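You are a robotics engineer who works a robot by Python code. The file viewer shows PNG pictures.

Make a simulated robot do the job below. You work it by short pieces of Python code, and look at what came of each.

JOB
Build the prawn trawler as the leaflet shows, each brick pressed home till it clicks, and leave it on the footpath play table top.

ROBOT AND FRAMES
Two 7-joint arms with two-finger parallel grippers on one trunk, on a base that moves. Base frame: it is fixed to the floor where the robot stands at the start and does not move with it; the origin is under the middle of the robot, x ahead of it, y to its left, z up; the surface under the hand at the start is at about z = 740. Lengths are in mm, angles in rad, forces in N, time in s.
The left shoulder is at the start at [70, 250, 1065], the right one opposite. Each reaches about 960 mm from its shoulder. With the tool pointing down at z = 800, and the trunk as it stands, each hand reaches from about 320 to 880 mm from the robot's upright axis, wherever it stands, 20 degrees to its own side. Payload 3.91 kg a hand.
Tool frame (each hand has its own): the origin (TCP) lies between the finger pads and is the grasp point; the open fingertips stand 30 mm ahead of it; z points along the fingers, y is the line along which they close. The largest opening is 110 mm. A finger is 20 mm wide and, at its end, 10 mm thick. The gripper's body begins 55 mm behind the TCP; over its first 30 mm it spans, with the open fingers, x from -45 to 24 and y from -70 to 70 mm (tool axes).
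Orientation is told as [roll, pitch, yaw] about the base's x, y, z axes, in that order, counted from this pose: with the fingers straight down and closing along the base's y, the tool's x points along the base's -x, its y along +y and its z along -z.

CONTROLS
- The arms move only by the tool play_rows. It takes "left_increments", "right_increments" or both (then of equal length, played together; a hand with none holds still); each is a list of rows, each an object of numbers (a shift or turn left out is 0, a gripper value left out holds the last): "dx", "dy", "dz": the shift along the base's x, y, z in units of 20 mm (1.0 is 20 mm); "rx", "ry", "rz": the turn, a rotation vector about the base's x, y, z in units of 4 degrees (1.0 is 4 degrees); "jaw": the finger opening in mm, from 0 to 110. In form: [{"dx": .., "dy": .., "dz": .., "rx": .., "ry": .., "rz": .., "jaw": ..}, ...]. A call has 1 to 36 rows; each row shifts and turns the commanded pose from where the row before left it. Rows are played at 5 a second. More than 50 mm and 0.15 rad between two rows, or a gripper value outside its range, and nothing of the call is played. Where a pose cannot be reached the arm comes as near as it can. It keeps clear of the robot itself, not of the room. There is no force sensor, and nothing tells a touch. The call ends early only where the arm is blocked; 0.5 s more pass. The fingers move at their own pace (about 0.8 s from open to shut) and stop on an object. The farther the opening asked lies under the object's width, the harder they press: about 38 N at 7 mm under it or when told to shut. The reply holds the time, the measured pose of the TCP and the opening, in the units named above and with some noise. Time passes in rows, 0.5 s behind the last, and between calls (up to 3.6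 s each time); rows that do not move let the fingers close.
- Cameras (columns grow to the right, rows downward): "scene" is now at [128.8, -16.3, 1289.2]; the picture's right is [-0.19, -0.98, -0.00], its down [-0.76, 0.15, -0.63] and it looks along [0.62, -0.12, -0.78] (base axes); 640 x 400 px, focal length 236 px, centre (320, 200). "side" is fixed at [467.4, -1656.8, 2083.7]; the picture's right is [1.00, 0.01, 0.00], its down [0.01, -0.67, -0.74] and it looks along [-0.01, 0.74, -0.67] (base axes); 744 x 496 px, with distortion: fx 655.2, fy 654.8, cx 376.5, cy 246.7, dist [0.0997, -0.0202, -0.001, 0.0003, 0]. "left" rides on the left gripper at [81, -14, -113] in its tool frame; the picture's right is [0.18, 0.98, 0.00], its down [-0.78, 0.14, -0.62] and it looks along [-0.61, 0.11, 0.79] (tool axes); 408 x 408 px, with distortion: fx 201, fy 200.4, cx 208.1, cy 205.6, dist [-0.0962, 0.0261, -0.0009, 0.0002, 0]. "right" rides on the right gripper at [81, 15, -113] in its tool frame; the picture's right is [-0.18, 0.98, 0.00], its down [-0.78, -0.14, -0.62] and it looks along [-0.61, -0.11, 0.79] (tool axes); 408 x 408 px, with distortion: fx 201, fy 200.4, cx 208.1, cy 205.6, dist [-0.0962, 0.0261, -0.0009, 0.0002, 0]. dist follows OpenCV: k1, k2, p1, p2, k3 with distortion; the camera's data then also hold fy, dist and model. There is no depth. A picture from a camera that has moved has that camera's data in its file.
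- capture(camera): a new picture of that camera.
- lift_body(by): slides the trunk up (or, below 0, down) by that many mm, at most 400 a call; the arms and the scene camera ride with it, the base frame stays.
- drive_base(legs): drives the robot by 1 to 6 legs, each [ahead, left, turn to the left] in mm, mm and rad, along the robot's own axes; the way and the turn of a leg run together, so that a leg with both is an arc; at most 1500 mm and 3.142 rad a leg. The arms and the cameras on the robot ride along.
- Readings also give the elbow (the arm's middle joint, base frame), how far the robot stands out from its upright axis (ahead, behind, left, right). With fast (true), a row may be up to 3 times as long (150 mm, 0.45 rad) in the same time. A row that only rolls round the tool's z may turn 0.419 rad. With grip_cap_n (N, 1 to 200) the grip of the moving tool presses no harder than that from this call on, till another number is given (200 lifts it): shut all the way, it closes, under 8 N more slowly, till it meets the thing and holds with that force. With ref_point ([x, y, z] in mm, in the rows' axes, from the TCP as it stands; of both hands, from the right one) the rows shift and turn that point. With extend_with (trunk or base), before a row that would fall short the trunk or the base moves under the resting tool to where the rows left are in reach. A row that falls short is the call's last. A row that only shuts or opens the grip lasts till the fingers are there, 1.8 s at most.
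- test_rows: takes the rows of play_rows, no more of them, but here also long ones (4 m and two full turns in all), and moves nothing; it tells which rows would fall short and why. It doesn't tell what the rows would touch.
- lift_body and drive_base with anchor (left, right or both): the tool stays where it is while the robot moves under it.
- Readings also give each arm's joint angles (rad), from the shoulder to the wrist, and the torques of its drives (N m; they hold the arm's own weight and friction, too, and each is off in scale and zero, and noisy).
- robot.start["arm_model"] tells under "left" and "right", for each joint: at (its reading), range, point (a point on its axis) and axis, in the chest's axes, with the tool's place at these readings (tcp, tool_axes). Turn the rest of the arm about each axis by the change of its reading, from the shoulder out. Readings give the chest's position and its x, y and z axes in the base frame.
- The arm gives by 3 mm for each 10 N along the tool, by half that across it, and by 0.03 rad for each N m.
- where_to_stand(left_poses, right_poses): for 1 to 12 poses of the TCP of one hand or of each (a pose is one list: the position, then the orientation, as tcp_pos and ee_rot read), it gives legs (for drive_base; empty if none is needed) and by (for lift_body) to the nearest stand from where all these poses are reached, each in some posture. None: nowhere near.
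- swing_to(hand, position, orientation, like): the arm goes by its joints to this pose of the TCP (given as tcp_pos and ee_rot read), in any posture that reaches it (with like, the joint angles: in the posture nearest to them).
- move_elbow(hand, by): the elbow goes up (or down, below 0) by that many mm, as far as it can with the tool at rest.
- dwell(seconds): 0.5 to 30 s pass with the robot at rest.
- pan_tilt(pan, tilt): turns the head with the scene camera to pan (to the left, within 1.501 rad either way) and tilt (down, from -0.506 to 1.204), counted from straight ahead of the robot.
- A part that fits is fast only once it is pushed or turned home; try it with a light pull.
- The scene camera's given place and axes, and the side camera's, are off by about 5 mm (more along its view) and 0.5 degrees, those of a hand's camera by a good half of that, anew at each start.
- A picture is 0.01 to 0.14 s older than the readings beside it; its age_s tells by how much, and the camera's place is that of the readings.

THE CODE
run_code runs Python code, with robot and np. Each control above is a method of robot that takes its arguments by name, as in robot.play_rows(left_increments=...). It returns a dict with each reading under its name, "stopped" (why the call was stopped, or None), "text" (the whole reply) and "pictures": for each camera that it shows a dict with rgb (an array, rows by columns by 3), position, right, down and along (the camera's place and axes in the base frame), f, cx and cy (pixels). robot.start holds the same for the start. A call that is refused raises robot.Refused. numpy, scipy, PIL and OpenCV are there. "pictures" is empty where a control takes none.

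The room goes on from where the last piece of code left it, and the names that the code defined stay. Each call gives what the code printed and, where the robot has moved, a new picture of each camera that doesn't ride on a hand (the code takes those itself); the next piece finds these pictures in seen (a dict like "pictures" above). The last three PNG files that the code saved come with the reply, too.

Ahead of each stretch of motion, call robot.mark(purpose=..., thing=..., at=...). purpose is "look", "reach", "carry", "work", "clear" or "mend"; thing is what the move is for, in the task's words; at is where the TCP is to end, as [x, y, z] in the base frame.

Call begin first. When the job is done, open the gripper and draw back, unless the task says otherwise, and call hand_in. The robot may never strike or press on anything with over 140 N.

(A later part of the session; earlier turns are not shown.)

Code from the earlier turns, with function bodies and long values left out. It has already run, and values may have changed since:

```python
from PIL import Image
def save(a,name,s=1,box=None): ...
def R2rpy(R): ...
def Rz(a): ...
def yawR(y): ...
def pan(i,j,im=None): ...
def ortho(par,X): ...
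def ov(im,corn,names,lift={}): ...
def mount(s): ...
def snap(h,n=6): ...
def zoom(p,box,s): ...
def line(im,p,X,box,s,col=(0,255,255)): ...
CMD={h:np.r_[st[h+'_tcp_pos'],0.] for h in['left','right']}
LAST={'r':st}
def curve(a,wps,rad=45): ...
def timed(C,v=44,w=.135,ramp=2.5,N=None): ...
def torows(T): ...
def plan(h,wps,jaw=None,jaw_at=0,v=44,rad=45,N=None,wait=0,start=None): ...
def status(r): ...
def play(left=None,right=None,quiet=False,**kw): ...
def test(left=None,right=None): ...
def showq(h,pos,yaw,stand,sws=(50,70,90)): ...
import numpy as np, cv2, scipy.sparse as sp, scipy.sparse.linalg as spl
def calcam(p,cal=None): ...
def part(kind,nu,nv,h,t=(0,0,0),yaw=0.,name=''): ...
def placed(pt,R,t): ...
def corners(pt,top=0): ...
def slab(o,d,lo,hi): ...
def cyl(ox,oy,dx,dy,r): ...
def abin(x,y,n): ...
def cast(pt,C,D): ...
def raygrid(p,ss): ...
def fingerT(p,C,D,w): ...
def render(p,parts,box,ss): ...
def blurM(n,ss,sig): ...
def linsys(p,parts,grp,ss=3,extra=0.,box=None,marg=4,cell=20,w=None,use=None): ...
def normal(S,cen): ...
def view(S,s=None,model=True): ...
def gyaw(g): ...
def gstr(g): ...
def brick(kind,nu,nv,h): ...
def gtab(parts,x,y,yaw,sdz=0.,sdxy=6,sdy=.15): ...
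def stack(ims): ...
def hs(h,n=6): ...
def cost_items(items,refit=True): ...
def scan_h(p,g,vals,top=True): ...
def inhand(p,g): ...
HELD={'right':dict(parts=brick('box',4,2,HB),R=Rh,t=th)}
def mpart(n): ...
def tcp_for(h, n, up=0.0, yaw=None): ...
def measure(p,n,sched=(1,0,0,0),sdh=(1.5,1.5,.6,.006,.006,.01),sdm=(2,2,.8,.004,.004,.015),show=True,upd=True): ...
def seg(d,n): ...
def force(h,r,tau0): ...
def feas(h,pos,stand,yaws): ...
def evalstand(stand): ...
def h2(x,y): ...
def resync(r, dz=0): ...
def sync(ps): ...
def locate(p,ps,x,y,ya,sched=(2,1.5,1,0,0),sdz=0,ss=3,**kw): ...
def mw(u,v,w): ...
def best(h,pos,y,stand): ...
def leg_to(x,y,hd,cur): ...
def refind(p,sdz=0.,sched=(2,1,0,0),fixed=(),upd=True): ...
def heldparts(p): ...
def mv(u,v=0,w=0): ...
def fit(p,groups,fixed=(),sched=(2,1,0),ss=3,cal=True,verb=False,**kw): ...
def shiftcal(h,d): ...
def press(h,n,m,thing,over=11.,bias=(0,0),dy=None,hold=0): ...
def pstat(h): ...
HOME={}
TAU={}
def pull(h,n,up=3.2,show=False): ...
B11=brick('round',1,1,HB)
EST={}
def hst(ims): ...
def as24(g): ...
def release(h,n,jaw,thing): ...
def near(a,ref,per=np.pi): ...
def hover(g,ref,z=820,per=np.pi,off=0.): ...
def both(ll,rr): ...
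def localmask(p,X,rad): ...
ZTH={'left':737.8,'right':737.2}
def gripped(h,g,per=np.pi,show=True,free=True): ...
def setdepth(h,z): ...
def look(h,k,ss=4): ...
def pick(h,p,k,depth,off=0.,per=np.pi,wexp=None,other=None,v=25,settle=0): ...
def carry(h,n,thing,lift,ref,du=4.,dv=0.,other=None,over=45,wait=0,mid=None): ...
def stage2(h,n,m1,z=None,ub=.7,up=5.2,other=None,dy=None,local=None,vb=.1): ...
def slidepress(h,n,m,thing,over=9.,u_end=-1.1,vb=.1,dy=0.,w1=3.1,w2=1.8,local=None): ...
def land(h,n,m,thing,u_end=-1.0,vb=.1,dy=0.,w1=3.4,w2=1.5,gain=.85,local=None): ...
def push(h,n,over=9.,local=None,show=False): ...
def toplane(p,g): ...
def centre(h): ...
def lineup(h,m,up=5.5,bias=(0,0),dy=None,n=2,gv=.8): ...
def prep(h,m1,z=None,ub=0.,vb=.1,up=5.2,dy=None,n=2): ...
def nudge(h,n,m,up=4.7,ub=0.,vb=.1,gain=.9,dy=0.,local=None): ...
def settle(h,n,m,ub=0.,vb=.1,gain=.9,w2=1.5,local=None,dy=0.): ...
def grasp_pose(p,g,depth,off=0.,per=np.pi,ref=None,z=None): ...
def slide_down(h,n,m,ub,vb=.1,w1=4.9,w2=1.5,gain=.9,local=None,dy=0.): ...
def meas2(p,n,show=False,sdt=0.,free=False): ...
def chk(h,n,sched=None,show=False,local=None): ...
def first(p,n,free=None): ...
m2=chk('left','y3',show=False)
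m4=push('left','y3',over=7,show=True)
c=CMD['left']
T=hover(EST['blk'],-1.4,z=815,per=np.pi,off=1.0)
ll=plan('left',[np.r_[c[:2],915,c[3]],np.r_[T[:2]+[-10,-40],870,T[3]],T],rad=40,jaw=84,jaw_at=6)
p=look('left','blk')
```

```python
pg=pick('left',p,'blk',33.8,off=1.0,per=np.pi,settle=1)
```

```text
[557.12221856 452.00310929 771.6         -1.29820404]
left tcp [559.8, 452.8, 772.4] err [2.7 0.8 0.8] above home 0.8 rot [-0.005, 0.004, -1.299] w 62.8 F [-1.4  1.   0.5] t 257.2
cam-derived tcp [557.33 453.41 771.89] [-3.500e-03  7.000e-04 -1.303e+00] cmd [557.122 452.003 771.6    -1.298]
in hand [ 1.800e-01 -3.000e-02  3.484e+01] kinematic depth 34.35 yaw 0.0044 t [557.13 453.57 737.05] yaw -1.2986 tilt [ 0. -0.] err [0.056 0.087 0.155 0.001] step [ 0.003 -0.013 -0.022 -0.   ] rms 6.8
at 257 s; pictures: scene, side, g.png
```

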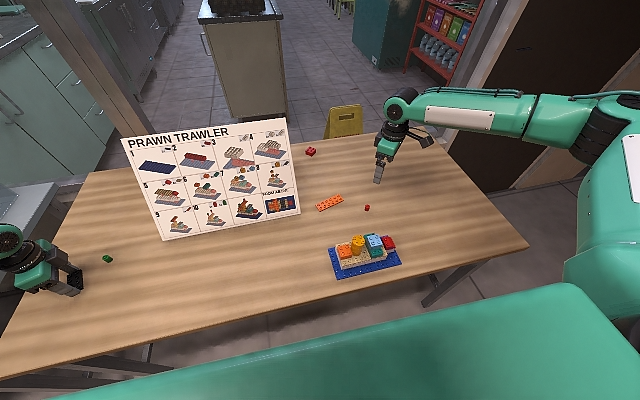

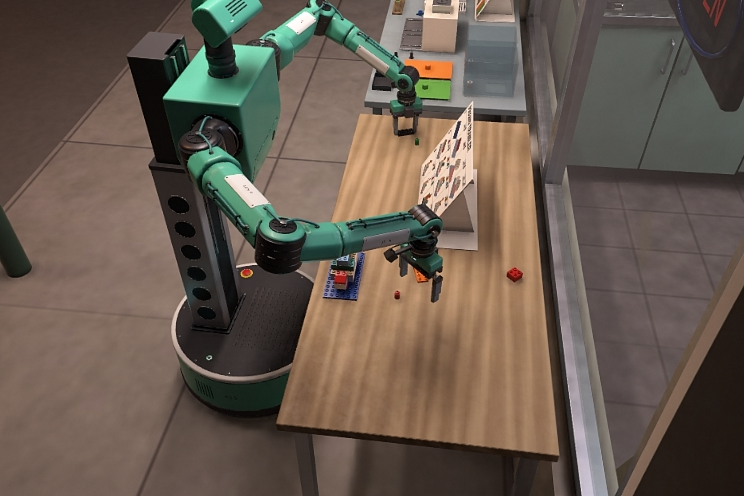

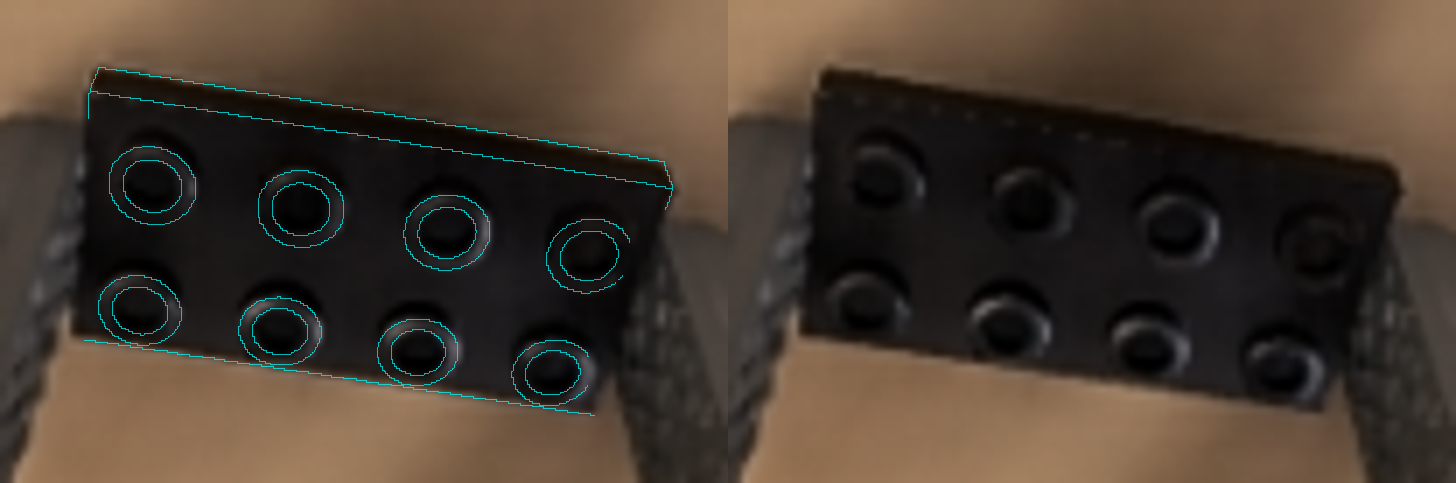

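```python
H=HELD['left'];setdepth('left',33.9);centre('left');print(H['t'])
m1=carry('left','blk','black 2x4 plate',870,-1.675,du=2.5,dv=-1.0,over=52)
mf=meas2(m1['p'],'blk',free=True,sdt=.003)
```

```text
[7.36029967e-01 3.00000000e-02 3.39000000e+01]
hover [ 361.421149   -321.49270837  870.9          -1.68019202]
every row is in reach 24 0
left tcp [363.5, -322.2, 870.7] err [ 2.1 -0.7 -0.2] rot [-0.003, 0.001, -1.683] w 62.8 q [ 1.53 -0.22 -1.75  1.56  1.53 -1.4   0.25] elb [ 471.   27. 1121.]
right tcp [569.8, -459.6, 879.6] err [-0.2  0.4 -0.4] rot [0.004, 0.007, 0.695] w 110.0 q [ 1.63  0.87 -1.84  1.61  1.6  -1.35 -0.13] elb [ 255. -635. 1156.]
t 263.0 chest [3.2, -46.3, 1144.2] base [-0.1, -46.2, -0.15] stopped None
cam-derived tcp [ 362.69 -321.93  870.42] [-1.0000e-03  8.0000e-04 -1.6828e+00] cmd [ 361.421 -321.493  870.9     -1.68 ]
held [8.90e-01 1.00e-02 3.39e+01] was [7.40e-01 3.00e-02 3.39e+01] | model [ 365.02 -303.47  744.47] -1.6747
off home (u,v,w) [ 1.49 -0.56  8.89] yaw -0.0037 tilt [-0.0021 -0.0042] rms 11.3
held [ 0.14  0.04 35.11] was [7.40e-01 3.00e-02 3.39e+01] | model [ 365.02 -303.47  744.46] -1.6748
off home (u,v,w) [ 2.24 -0.54  7.69] yaw -0.0039 tilt [-0.0021 -0.0042] rms 11.3
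at 263 s; pictures: scene, side, m.png
```

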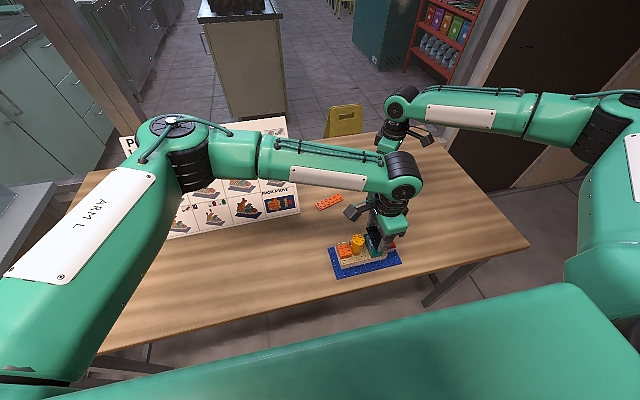

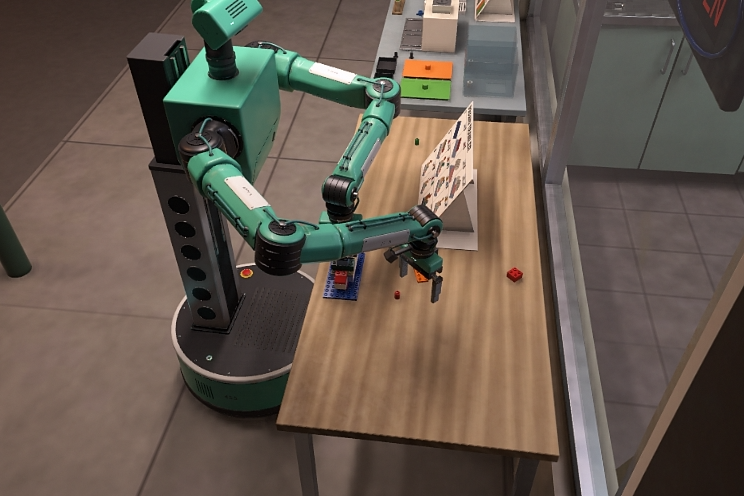

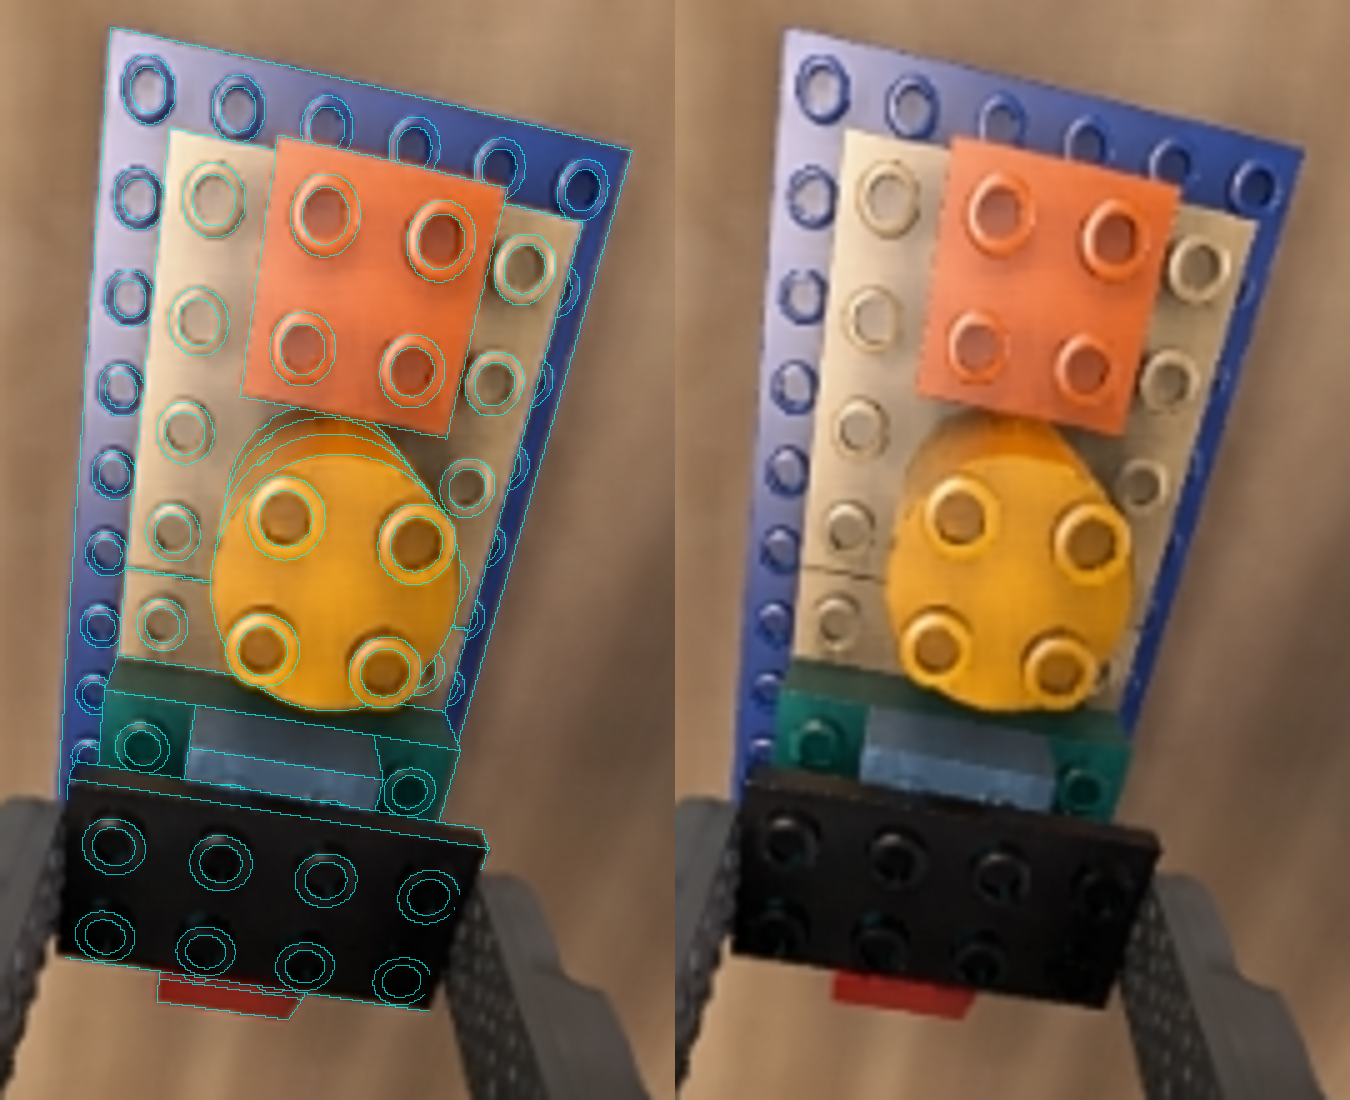

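```python
ll=prep('left',m1,ub=0.3,vb=.1,up=5.9,dy=-0.005);centre('left')
play(left=ll,quiet=True);TAU['left']=np.array(LAST['r']['left_joint torques'])
m2=chk('left','blk',show=False)
```

```text
cam-derived tcp [ 364.27 -320.54  868.18] [-1.300e-03  2.500e-03 -1.684e+00] cmd [ 362.072 -320.361  867.91    -1.675]
held [ 0.82  0.04 33.9 ] was [8.90e-01 3.00e-02 3.39e+01] | model [ 365.32 -303.43  744.58] -1.6754
off home (u,v,w) [-0.09  0.58  6.56] yaw -0.0043 tilt [-0.0017 -0.0041] rms 11.3
at 264 s; pictures: scene, side
```

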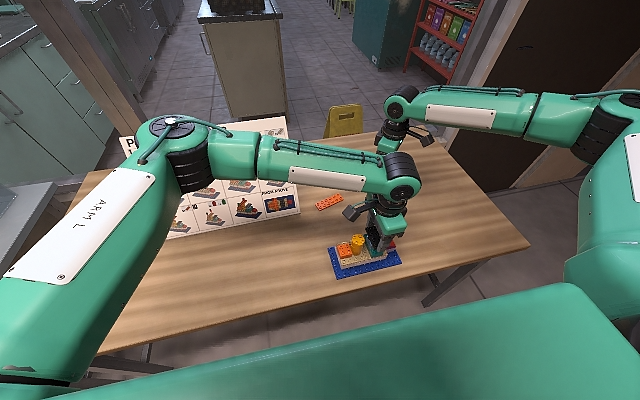

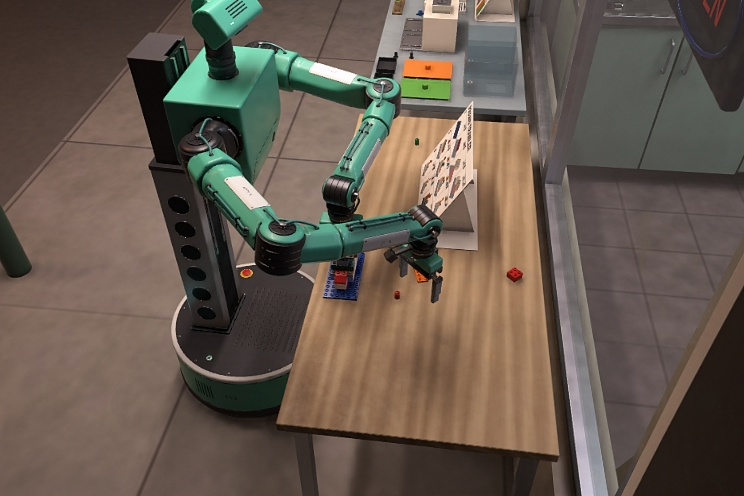

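```python
m3=slide_down('left','blk',m2,ub=0.1,vb=.15,w1=4.8,w2=1.8,gain=1.)
```

```text
left tcp [364.2, -321.6, 864.4] err [ 2.6 -1.1  1.3] above home 3.1 rot [-0.002, 0.002, -1.683] w 62.8 F [-0.2  3.3  4.8] t 264.9
cam-derived tcp [ 365.25 -320.15  864.27] [-1.2000e-03  1.4000e-03 -1.6818e+00] cmd [ 361.621 -320.506  863.146   -1.675]
held [ 0.82  0.04 33.9 ] was [8.90e-01 3.00e-02 3.39e+01] | model [ 366.8  -302.74  744.56] -1.6749
off home (u,v,w) [0.35 0.15 2.66] yaw -0.0026 tilt [-0.0023 -0.0038] rms 11.6
at 265 s; pictures: scene, side
```

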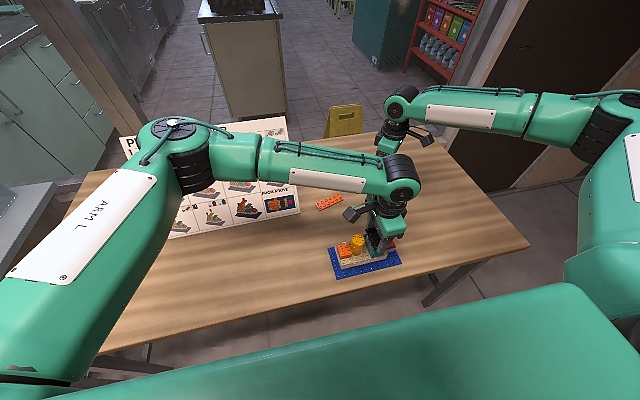

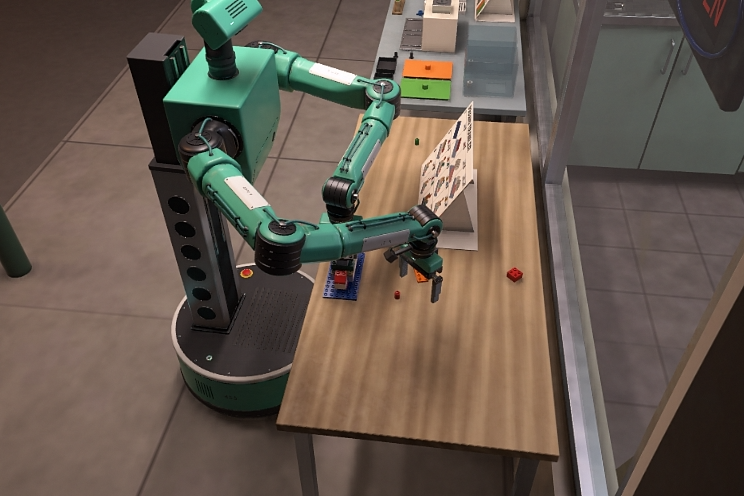

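```python
robot.mark(purpose='work',thing='black 2x4 plate',at=[float(x) for x in np.r_[CMD['left'][:2],HOME['left']]])
m4=push('left','blk',over=7.8,show=True)
if m4['rel'][2]<0.3: m5=pull('left','blk',up=2.2)
```

```text
left tcp [364.2, -320.9, 861.3] err [ 2.6 -0.4  7.8] above home -0.0 rot [-0.001, 0.002, -1.683] w 62.8 F [ 2.3  4.3 20.5] t 265.7
cam-derived tcp [ 363.73 -319.48  860.96] [ 6.0000e-04  3.0000e-03 -1.6811e+00] cmd [ 361.621 -320.506  853.546   -1.675]
held [9.30e-01 3.00e-02 3.39e+01] was [8.90e-01 3.00e-02 3.39e+01] | model [ 365.45 -301.93  744.51] -1.6750
off home (u,v,w) [ 0.29  0.09 -0.59] yaw -0.0017 tilt [-0.0015 -0.0051] rms 11.4
left tcp [364.2, -320.1, 863.5] err [ 2.6  0.4 -0. ] above home 2.2 rot [-0.003, -0.001, -1.682] w 62.8 F [ 0.7 -0.8 -3.6] t 266.6
cam-derived tcp [ 365.02 -320.38  863.8 ] [-1.0000e-03  1.1000e-03 -1.6811e+00] cmd [ 361.621 -320.506  863.546   -1.675]
held [9.30e-01 3.00e-02 3.39e+01] was [8.90e-01 3.00e-02 3.39e+01] err [0.06 0.04 0.  ] step [-0.02  0.   -0.  ]
model t [ 366.54 -303.05  747.27] yaw -1.6752 tilt [ 0.0018 -0.0024] err [0.029 0.02  0.062 0.   ] step [-0.003  0.     0.003  0.   ]
off home (u,v,w) [ 0.25  0.13 -0.53] yaw -0.0011 tilt [-0.0018 -0.0045] rms 11.7
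at 267 s; pictures: scene, side, m.png
```

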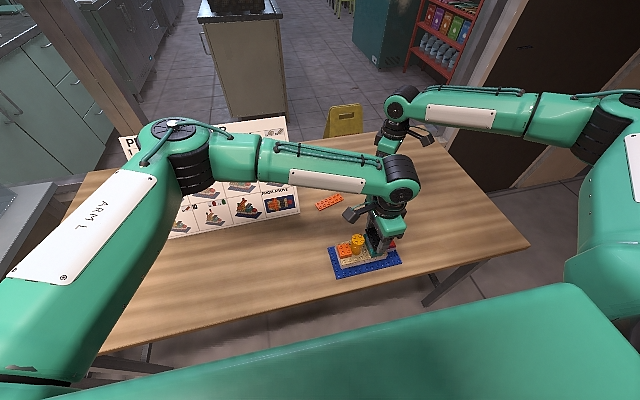

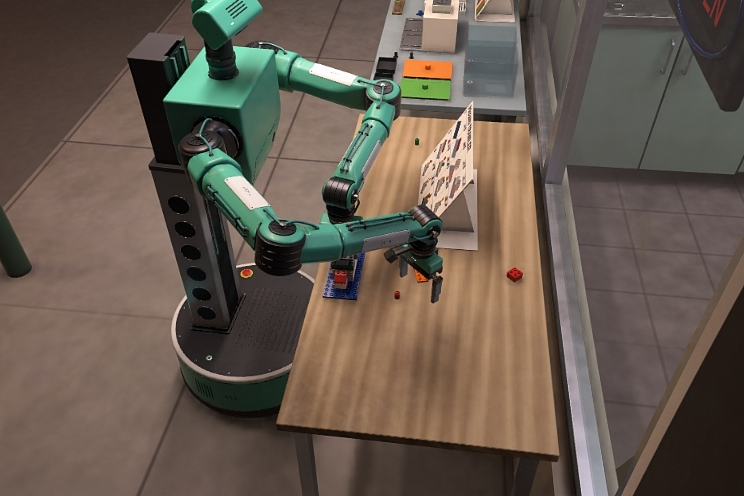

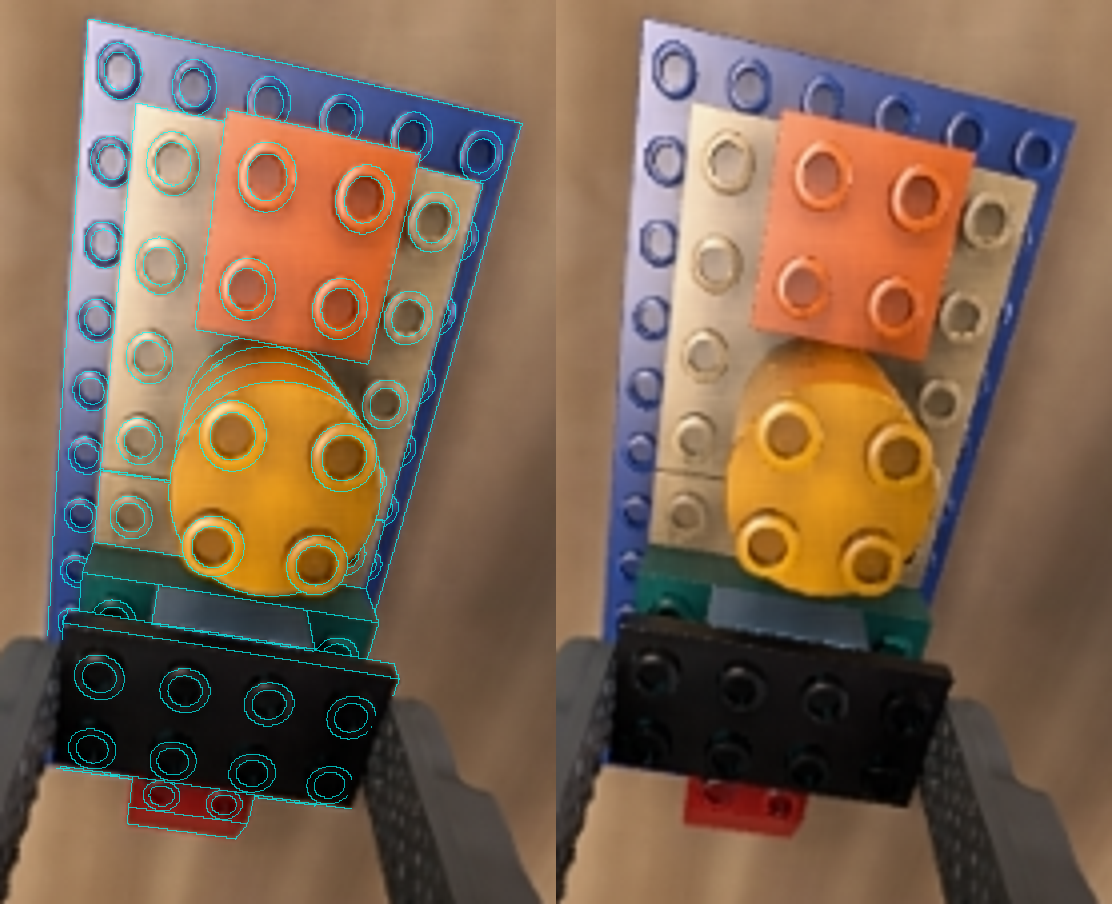

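```python
HOME['left']-=0.6
release('left','blk',82,'black 2x4 plate')
B26=[part('box',2,6,6.4,(0,0,0))]
if EST['boom']['parts'][0]['nu']==6: EST['boom']=dict(EST['boom'],parts=B26,R=EST['boom']['R']@Rz(np.pi/2))
EST['gl']['R']=Rz(-1.4)
c=CMD['left'];TL=hover(EST['gl'],-1.4,z=820,per=np.pi,off=1.0);TR=hover(EST['boom'],0.3,z=815,per=np.pi,off=-0.8);print(TL,TR)
robot.mark(purpose='reach',thing='orange 2x6 boom plate and green light',at=[float(TR[0]),float(TR[1]),771.])
ll=plan('left',[np.r_[c[:2],918,c[3]],(510,280,895,-1.45),np.r_[TL[:2],860,TL[3]],TL],rad=40,jaw=40,jaw_at=8)
rr=plan('right',[np.r_[TR[:2]+[0,-15],860,TR[3]],TR],rad=40,v=30,wait=9)
both(ll,rr)
pr=look('right','boom');Image.open('b.png').save('a.png');print(toplane(pr,EST['boom'])['t'])
pl=hs('left');g0=EST['gl']
g,S=fit(pl,[dict(parts=g0['parts'],R=g0['R'],t=np.r_[g0['t'][:2],738.],sd=[5,5,1,0,0,0])],sched=(3,2,1,0),ss=4);print(gstr(g[0]));EST['gl']=toplane(pl,g[0]);print(EST['gl']['t']);save(view(S),'b.png')
save(pr['rgb'],'c.png',2)
```

```text
[598.61714515 379.74007128 820.          -1.4       ] [ 5.83947583e+02 -2.82340970e+02  8.15000000e+02  1.78897829e-01]
every row is in reach 22 19
left tcp [601.6, 379.5, 819.4] err [ 3.  -0.2 -0.6] rot [-0.004, 0.004, -1.408] w 39.9 q [ 1.5   1.28 -1.85  1.67  1.51 -1.24 -0.85] elb [ 294.  547. 1134.]
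right tcp [583.3, -281.4, 813.2] err [-0.6  0.9 -1.8] rot [0.001, 0.013, 0.179] w 110.0 q [ 1.51  0.54 -1.86  1.58  1.52 -1.26  0.72] elb [ 351. -544. 1116.]
t 273.3 chest [2.0, -45.5, 1149.0] base [-0.1, -46.2, -0.15] stopped None
cam-derived tcp [ 583.24 -281.06  812.97] [0.0014 0.0139 0.1798] cmd [ 5.83948e+02 -2.82341e+02  8.15000e+02  1.79000e-01]
t [ 584.59 -283.24  736.93] yaw 0.1802 tilt [-0.  0.] err [0.066 0.032 0.156 0.001] step [-0.    -0.001  0.014  0.   ] rms 9.8
[ 584.51508975 -283.23815624  737.08531707]
cam-derived tcp [601.01 380.   819.59] [-0.0031  0.0045 -1.4073] cmd [598.617 379.74  820.     -1.4  ]
t [599.76 381.55 735.85] yaw -1.4000 tilt [0. 0.] err [0.123 0.315 0.702 0.   ] step [ 0.004 -0.01  -0.008 -0.   ]
[599.45857799 382.44012553 737.89601563]
at 273 s; pictures: scene, side, a.png, b.png, c.png
```

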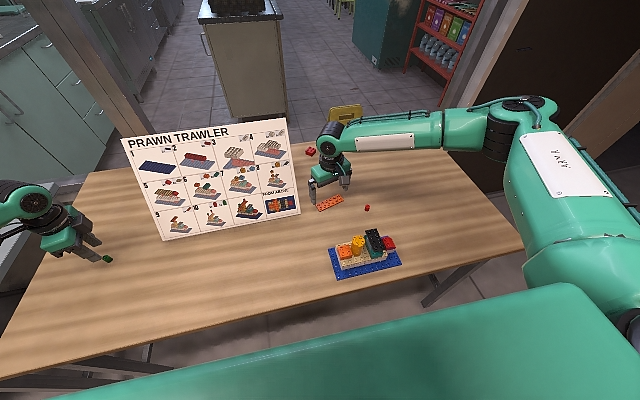

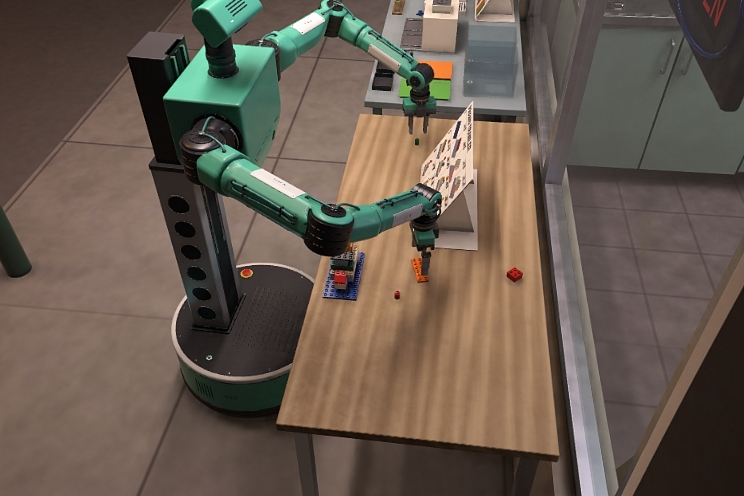

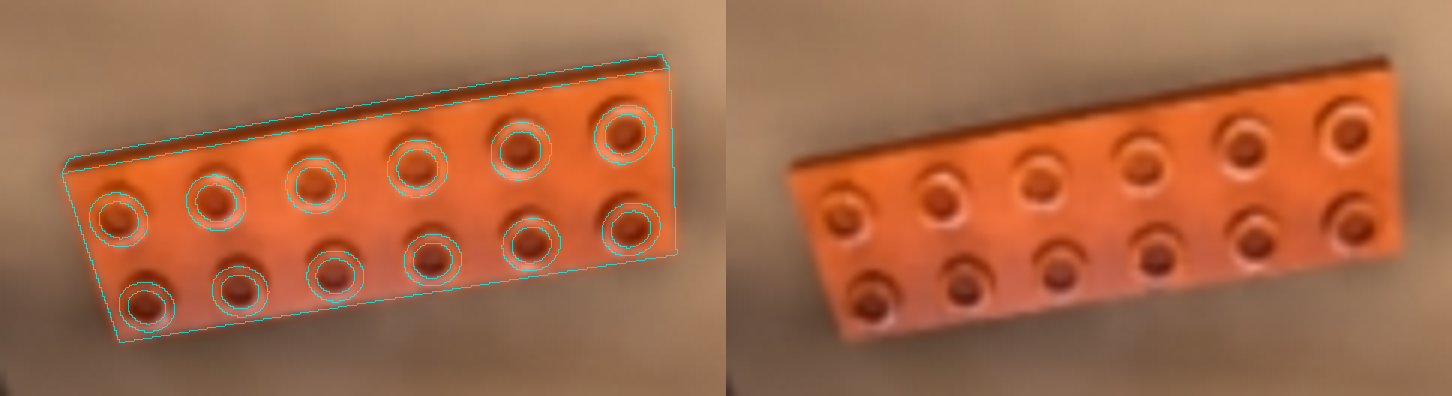

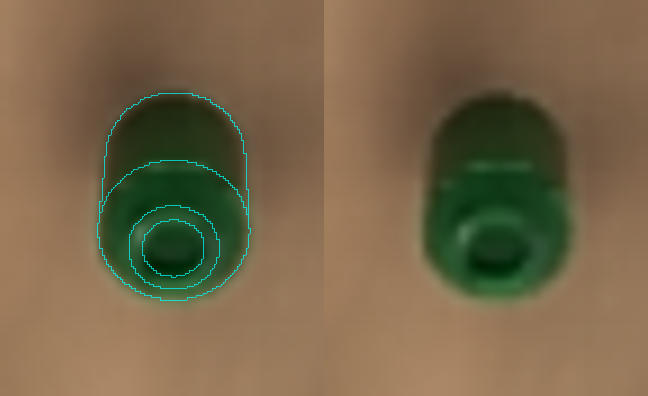

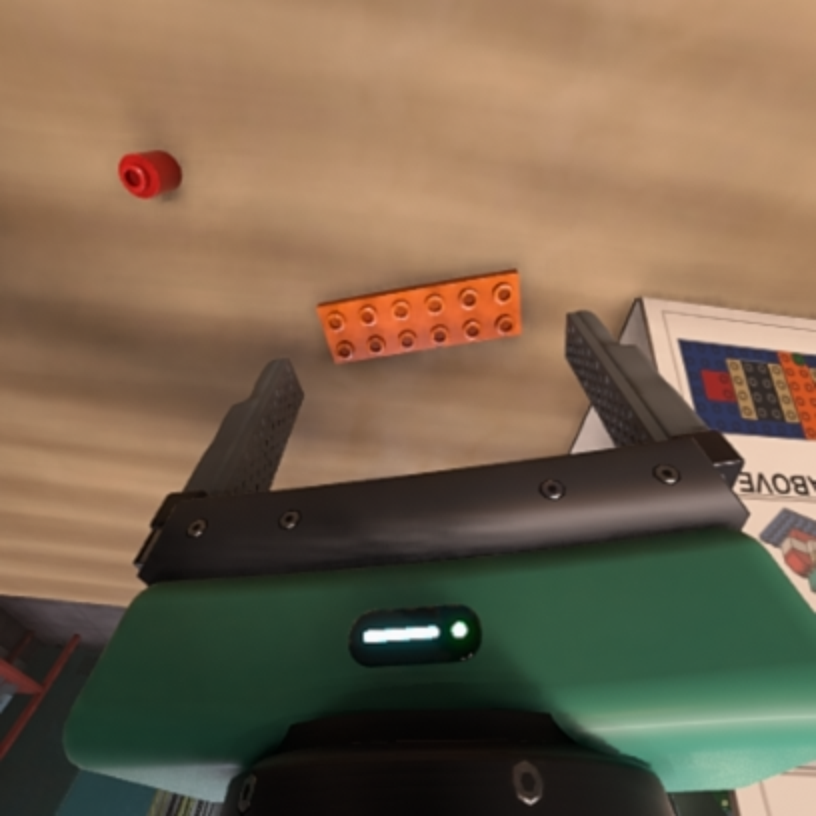

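```python
g0=EST['rl'];g,S=fit(pr,[dict(parts=g0['parts'],R=g0['R'],t=np.r_[g0['t'][:2],737.1],sd=[5,5,0,0,0,0])],sched=(3,2,1,0),ss=4);print('rl',gstr(g[0]));EST['rl']=g[0]
TL=grasp_pose(pl,EST['gl'],40.0,off=1.2,per=np.pi);TR=grasp_pose(pr,EST['boom'],34.0,off=-0.8,per=np.pi);print(TL,TR)
TL[:2]-=0.5*(pl['tcp'][:2]+pl['rd'][0][:2]-2*CMD['left'][:2])*0.6
for h,T in(('left',TL),('right',TR)): TAU[h]=np.array(LAST['r'][h+'_joint torques']);HOME[h]=T[2]
ll=plan('left',[TL],v=25);rr=plan('right',[TR],v=25,N=len(ll));print(len(ll),len(rr))
n=max(len(ll),len(rr))
ll+= [dict(dx=0.)]*(n+1-len(ll))+[dict(jaw=0.)];rr+=[dict(dx=0.)]*(n+1-len(rr))+[dict(jaw=0.)]
tx=test(left=ll,right=rr);print(tx);assert tx.startswith('every')
play(left=ll,right=rr,quiet=True);pstat('left');pstat('right')
p2=gripped('right',EST['boom'],per=np.pi);Image.open('g.png').save('a.png')
p1=hs('left');save(zoom(p1,(160,130,260,230),8),'b.png')
```

```text
rl t [ 517.9 -391.1  737.1] yaw 0.3654 tilt [-0.  0.] err [0.047 0.046 0.    0.   ] step [ 0.004 -0.006 -0.    -0.   ]
[599.95764158 381.00871371 777.8         -1.4       ] [ 5.83831436e+02 -2.83550870e+02  7.71200000e+02  1.80184645e-01]
5 5
every row is in reach
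left tcp [600.6, 381.2, 777.0] err [ 2.3  0.2 -0.8] above home -0.8 rot [0.001, -0.001, -1.407] w 14.2 F [-0.6 -1.7 -1.1] t 275.5
right tcp [584.2, -284.8, 769.1] err [ 0.4 -1.2 -2.1] above home -2.1 rot [0.001, 0.012, 0.178] w 94.7 F [0.5 0.3 3.7] t 275.5
cam-derived tcp [ 582.16 -282.35  770.5 ] [0.0007 0.0111 0.1802] cmd [ 5.83831e+02 -2.83551e+02  7.71200e+02  1.80000e-01]
in hand [-1.53  0.07 32.96] kinematic depth 32.60 yaw -0.0007 t [ 583.29 -282.05  737.53] yaw 0.1795 tilt [-0.  0.] err [0.078 0.032 0.141 0.001] step [ 0.001  0.005 -0.007  0.   ] rms 15.4
cam-derived tcp [600.93 381.47 778.01] [ 3.400e-03 -8.000e-04 -1.406e+00] cmd [598.345 381.003 777.8    -1.4  ]
at 276 s; pictures: scene, side, g.png, a.png, b.png
```

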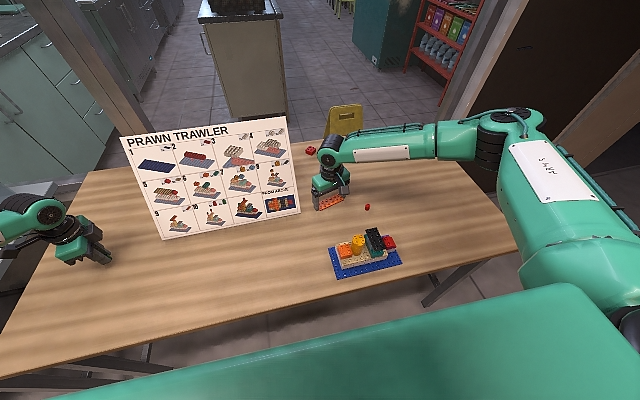

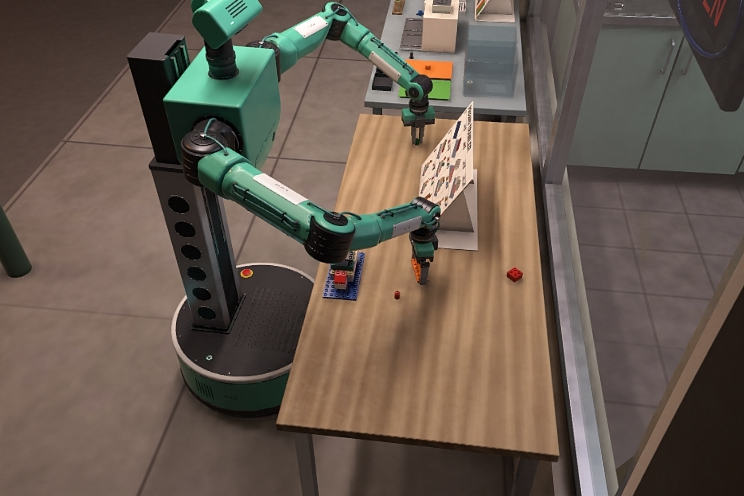

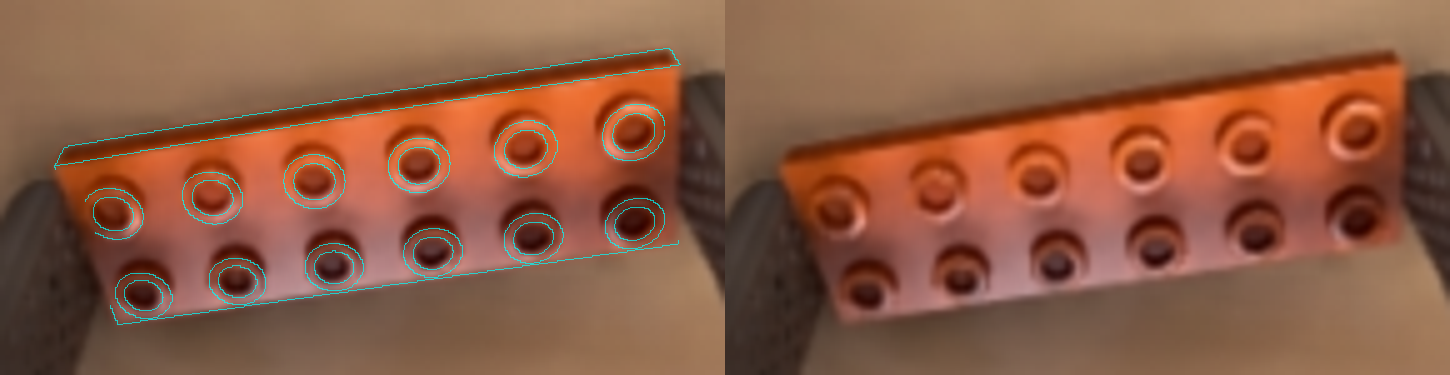

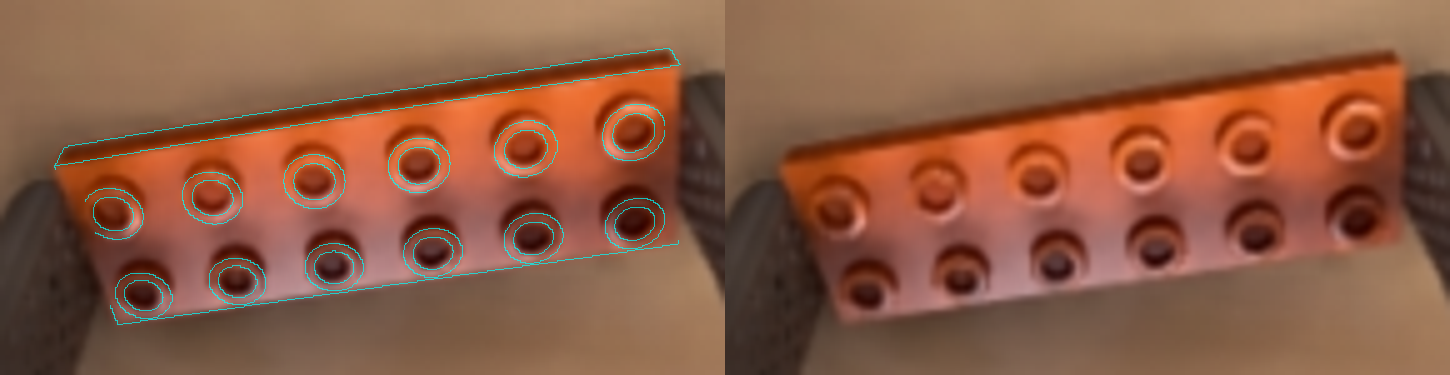

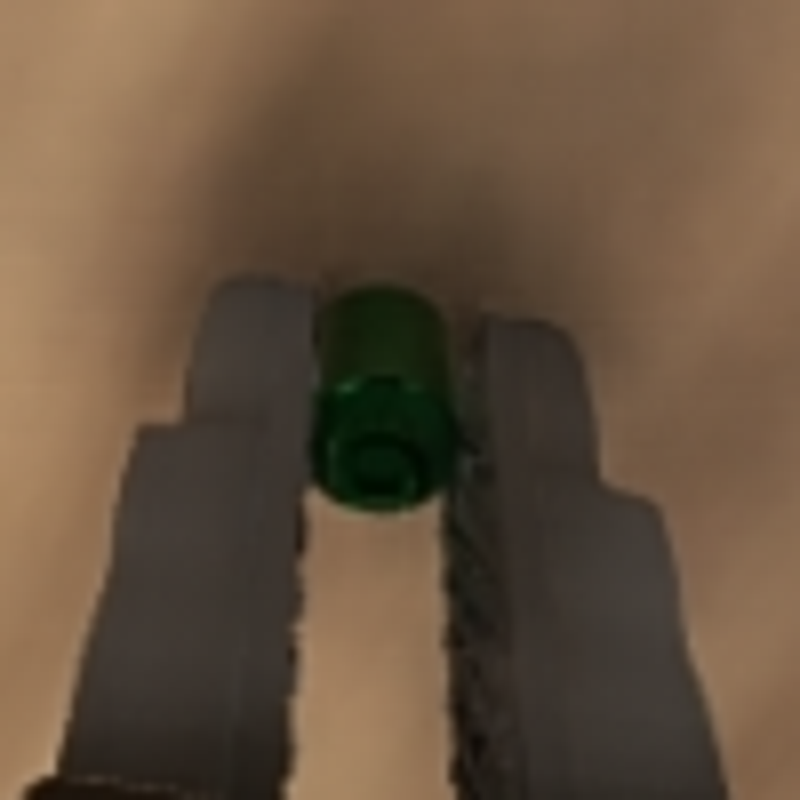

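```python
h='left';kin=(p1['tcp'][2]+p1['rd'][0][2])/2-ZTH[h];dep=kin-0.9
g=dict(parts=B11,R=Rz(R2rpy(p1['R'])[2]),t=p1['tcp']+p1['R']@[1.,0,dep],sd=[2,2,0,0,0,0])
gs,S=fit(p1,[g],sched=(2,1,0),ss=4);Rh,th=inhand(p1,gs[0]);print('gl in hand',th,kin,S['rms']);save(view(S),'a.png')
HELD['left']=dict(parts=B11,R=Rh,t=th,per=np.pi/2,pic=p1,kin=kin,z_pick=th[2]);centre('left')
centre('right');print(HELD['right']['t'])
c=CMD['left'];ll=plan('left',[np.r_[c[:2],860,c[3]],(500,290,920,-1.45),(435,60,935,-1.55)],rad=50)
m1=carry('right','boom','orange 2x6 boom plate',890,1.47,du=0.,dv=1.5,other=ll,over=36)
mf=meas2(m1['p'],'boom',free=True,sdt=.003)
```

```text
gl in hand [ 1.26876106 -0.2935365  38.80524391] 39.70644381290231 6.086241929302628
[-1.52618074 -0.07       32.9602135 ]
hover [ 371.14043569 -272.88853716  889.1602135     1.46707827]
every row is in reach 13 15
left tcp [435.9, 60.9, 935.8] err [0.9 0.9 0.8] rot [-0.005, 0.0, -1.549] w 14.2 q [ 1.69  0.83 -1.78  2.3   1.56 -1.43  0.06] elb [ 430.  428. 1178.]
right tcp [369.7, -274.0, 887.9] err [-1.4 -1.1 -1.3] rot [0.004, 0.006, 1.465] w 94.7 q [ 1.62  0.82 -1.87  2.32  1.42 -1.36 -0.1 ] elb [ 273. -621. 1158.]
t 279.7 chest [1.6, -45.2, 1148.6] base [-0.1, -46.2, -0.15] stopped None
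cam-derived tcp [ 370.51 -272.06  887.6 ] [0.0038 0.0056 1.4656] cmd [ 371.14  -272.889  889.16     1.467]
held [-1.55 -0.07 32.96] was [-1.53 -0.07 32.96] | model [ 365.77 -302.67  743.48] -1.6747
off home (u,v,w) [0.32 1.62 8.93] yaw -0.0021 tilt [0.0111 0.0043] rms 11.1
held [-2.010e+00 -2.000e-02  3.379e+01] was [-1.53 -0.07 32.96] | model [ 365.77 -302.67  743.5 ] -1.6747
off home (u,v,w) [-0.1   1.58  8.08] yaw -0.0029 tilt [0.0115 0.0045] rms 11.0
at 280 s; pictures: scene, side, a.png, m.png
```

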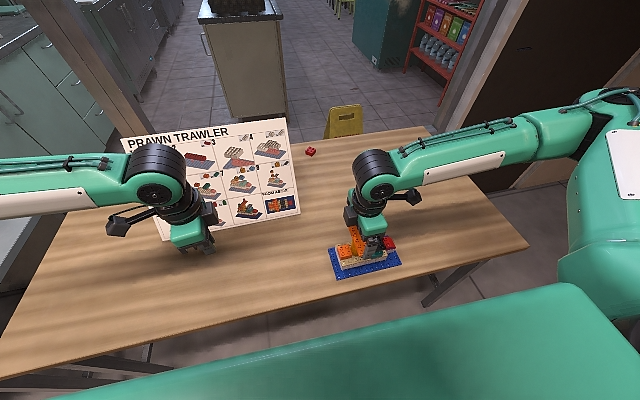

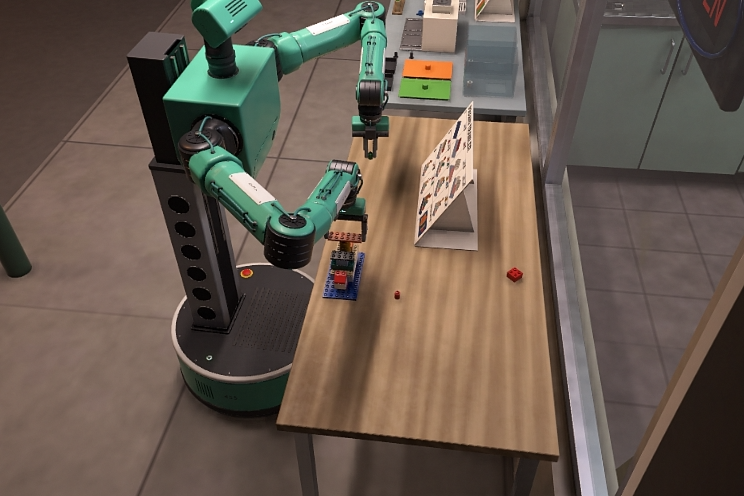

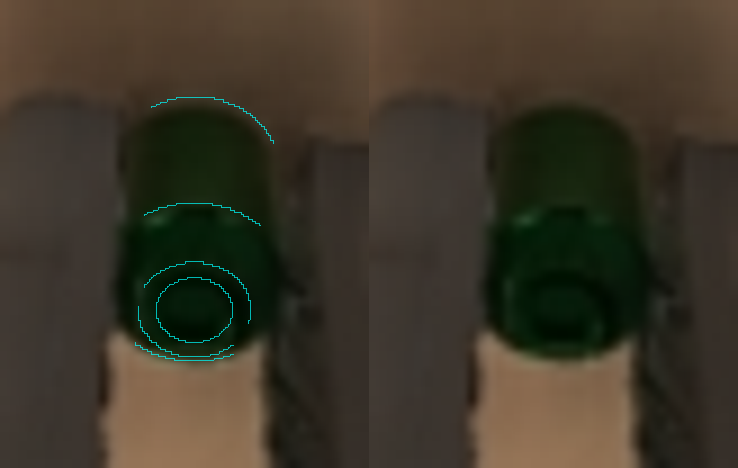

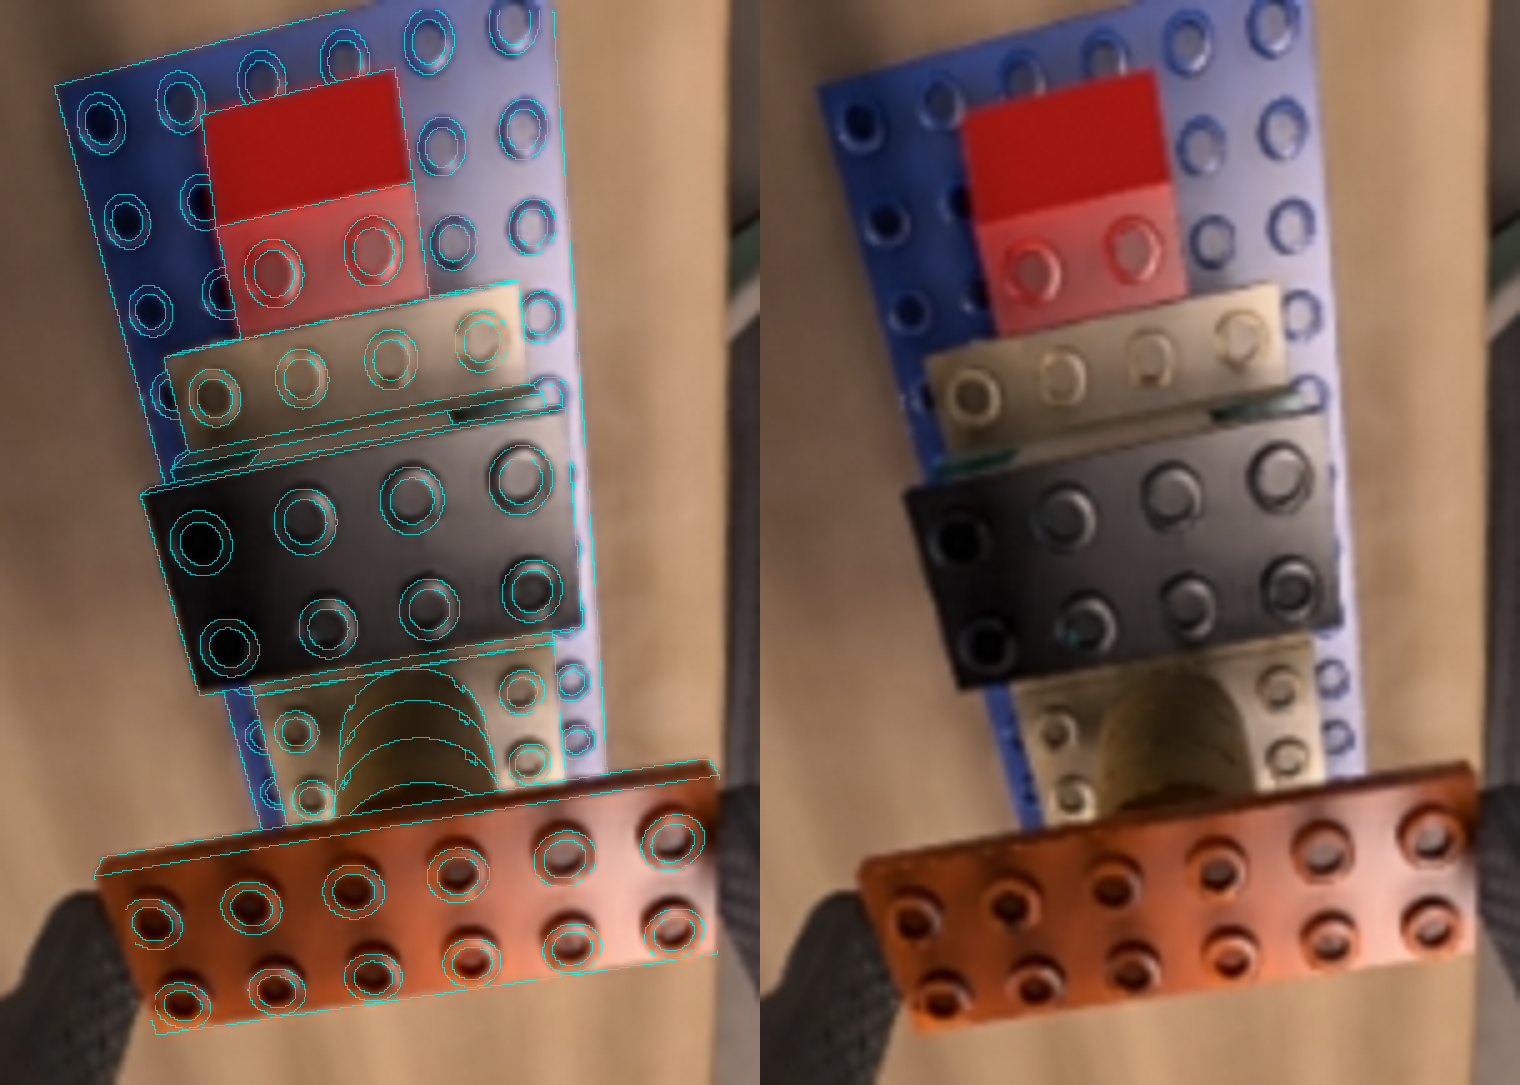

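```python
rr=prep('right',m1,ub=-0.1,vb=.1,up=5.8,dy=0.);centre('right')
play(right=rr,quiet=True);TAU['right']=np.array(LAST['r']['right_joint torques'])
m2=chk('right','boom',show=False)
```

```text
cam-derived tcp [ 369.45 -270.03  883.21] [0.0026 0.0069 1.4651] cmd [ 369.975 -272.342  886.034    1.467]
held [-1.55 -0.07 32.96] was [-1.55 -0.07 32.96] | model [ 365.97 -302.79  741.61] -1.6753
off home (u,v,w) [-1.49  0.22  6.48] yaw -0.0019 tilt [0.0113 0.0036] rms 10.7
at 280 s; pictures: scene, side
```

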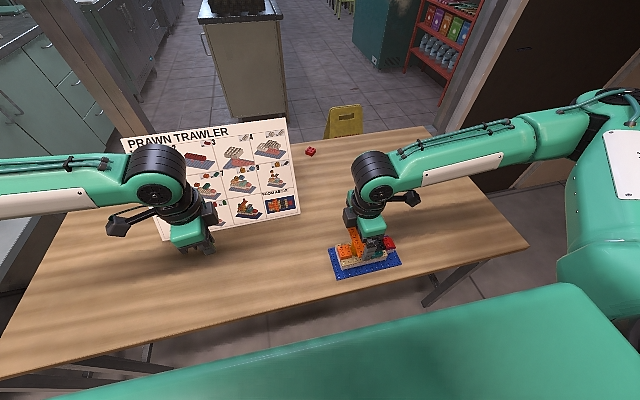

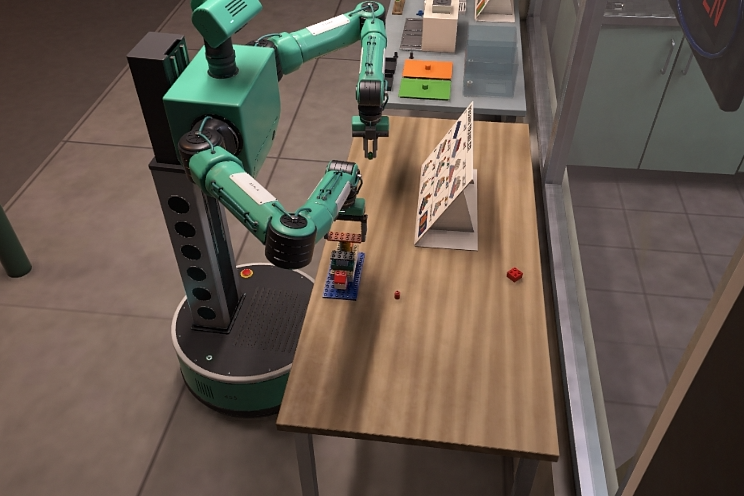

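```python
m2b=nudge('right','boom',m2,up=5.1,ub=-0.1,vb=.1,gain=.95)
```

```text
cam-derived tcp [ 368.37 -271.82  883.29] [0.0028 0.0058 1.4648] cmd [ 369.723 -273.641  884.658    1.467]
held [-1.55 -0.07 32.96] was [-1.55 -0.07 32.96] | model [ 364.63 -302.73  743.  ] -1.6755
off home (u,v,w) [0.13 0.66 5.11] yaw -0.0021 tilt [0.011  0.0039] rms 10.6
at 281 s; pictures: scene, side
```

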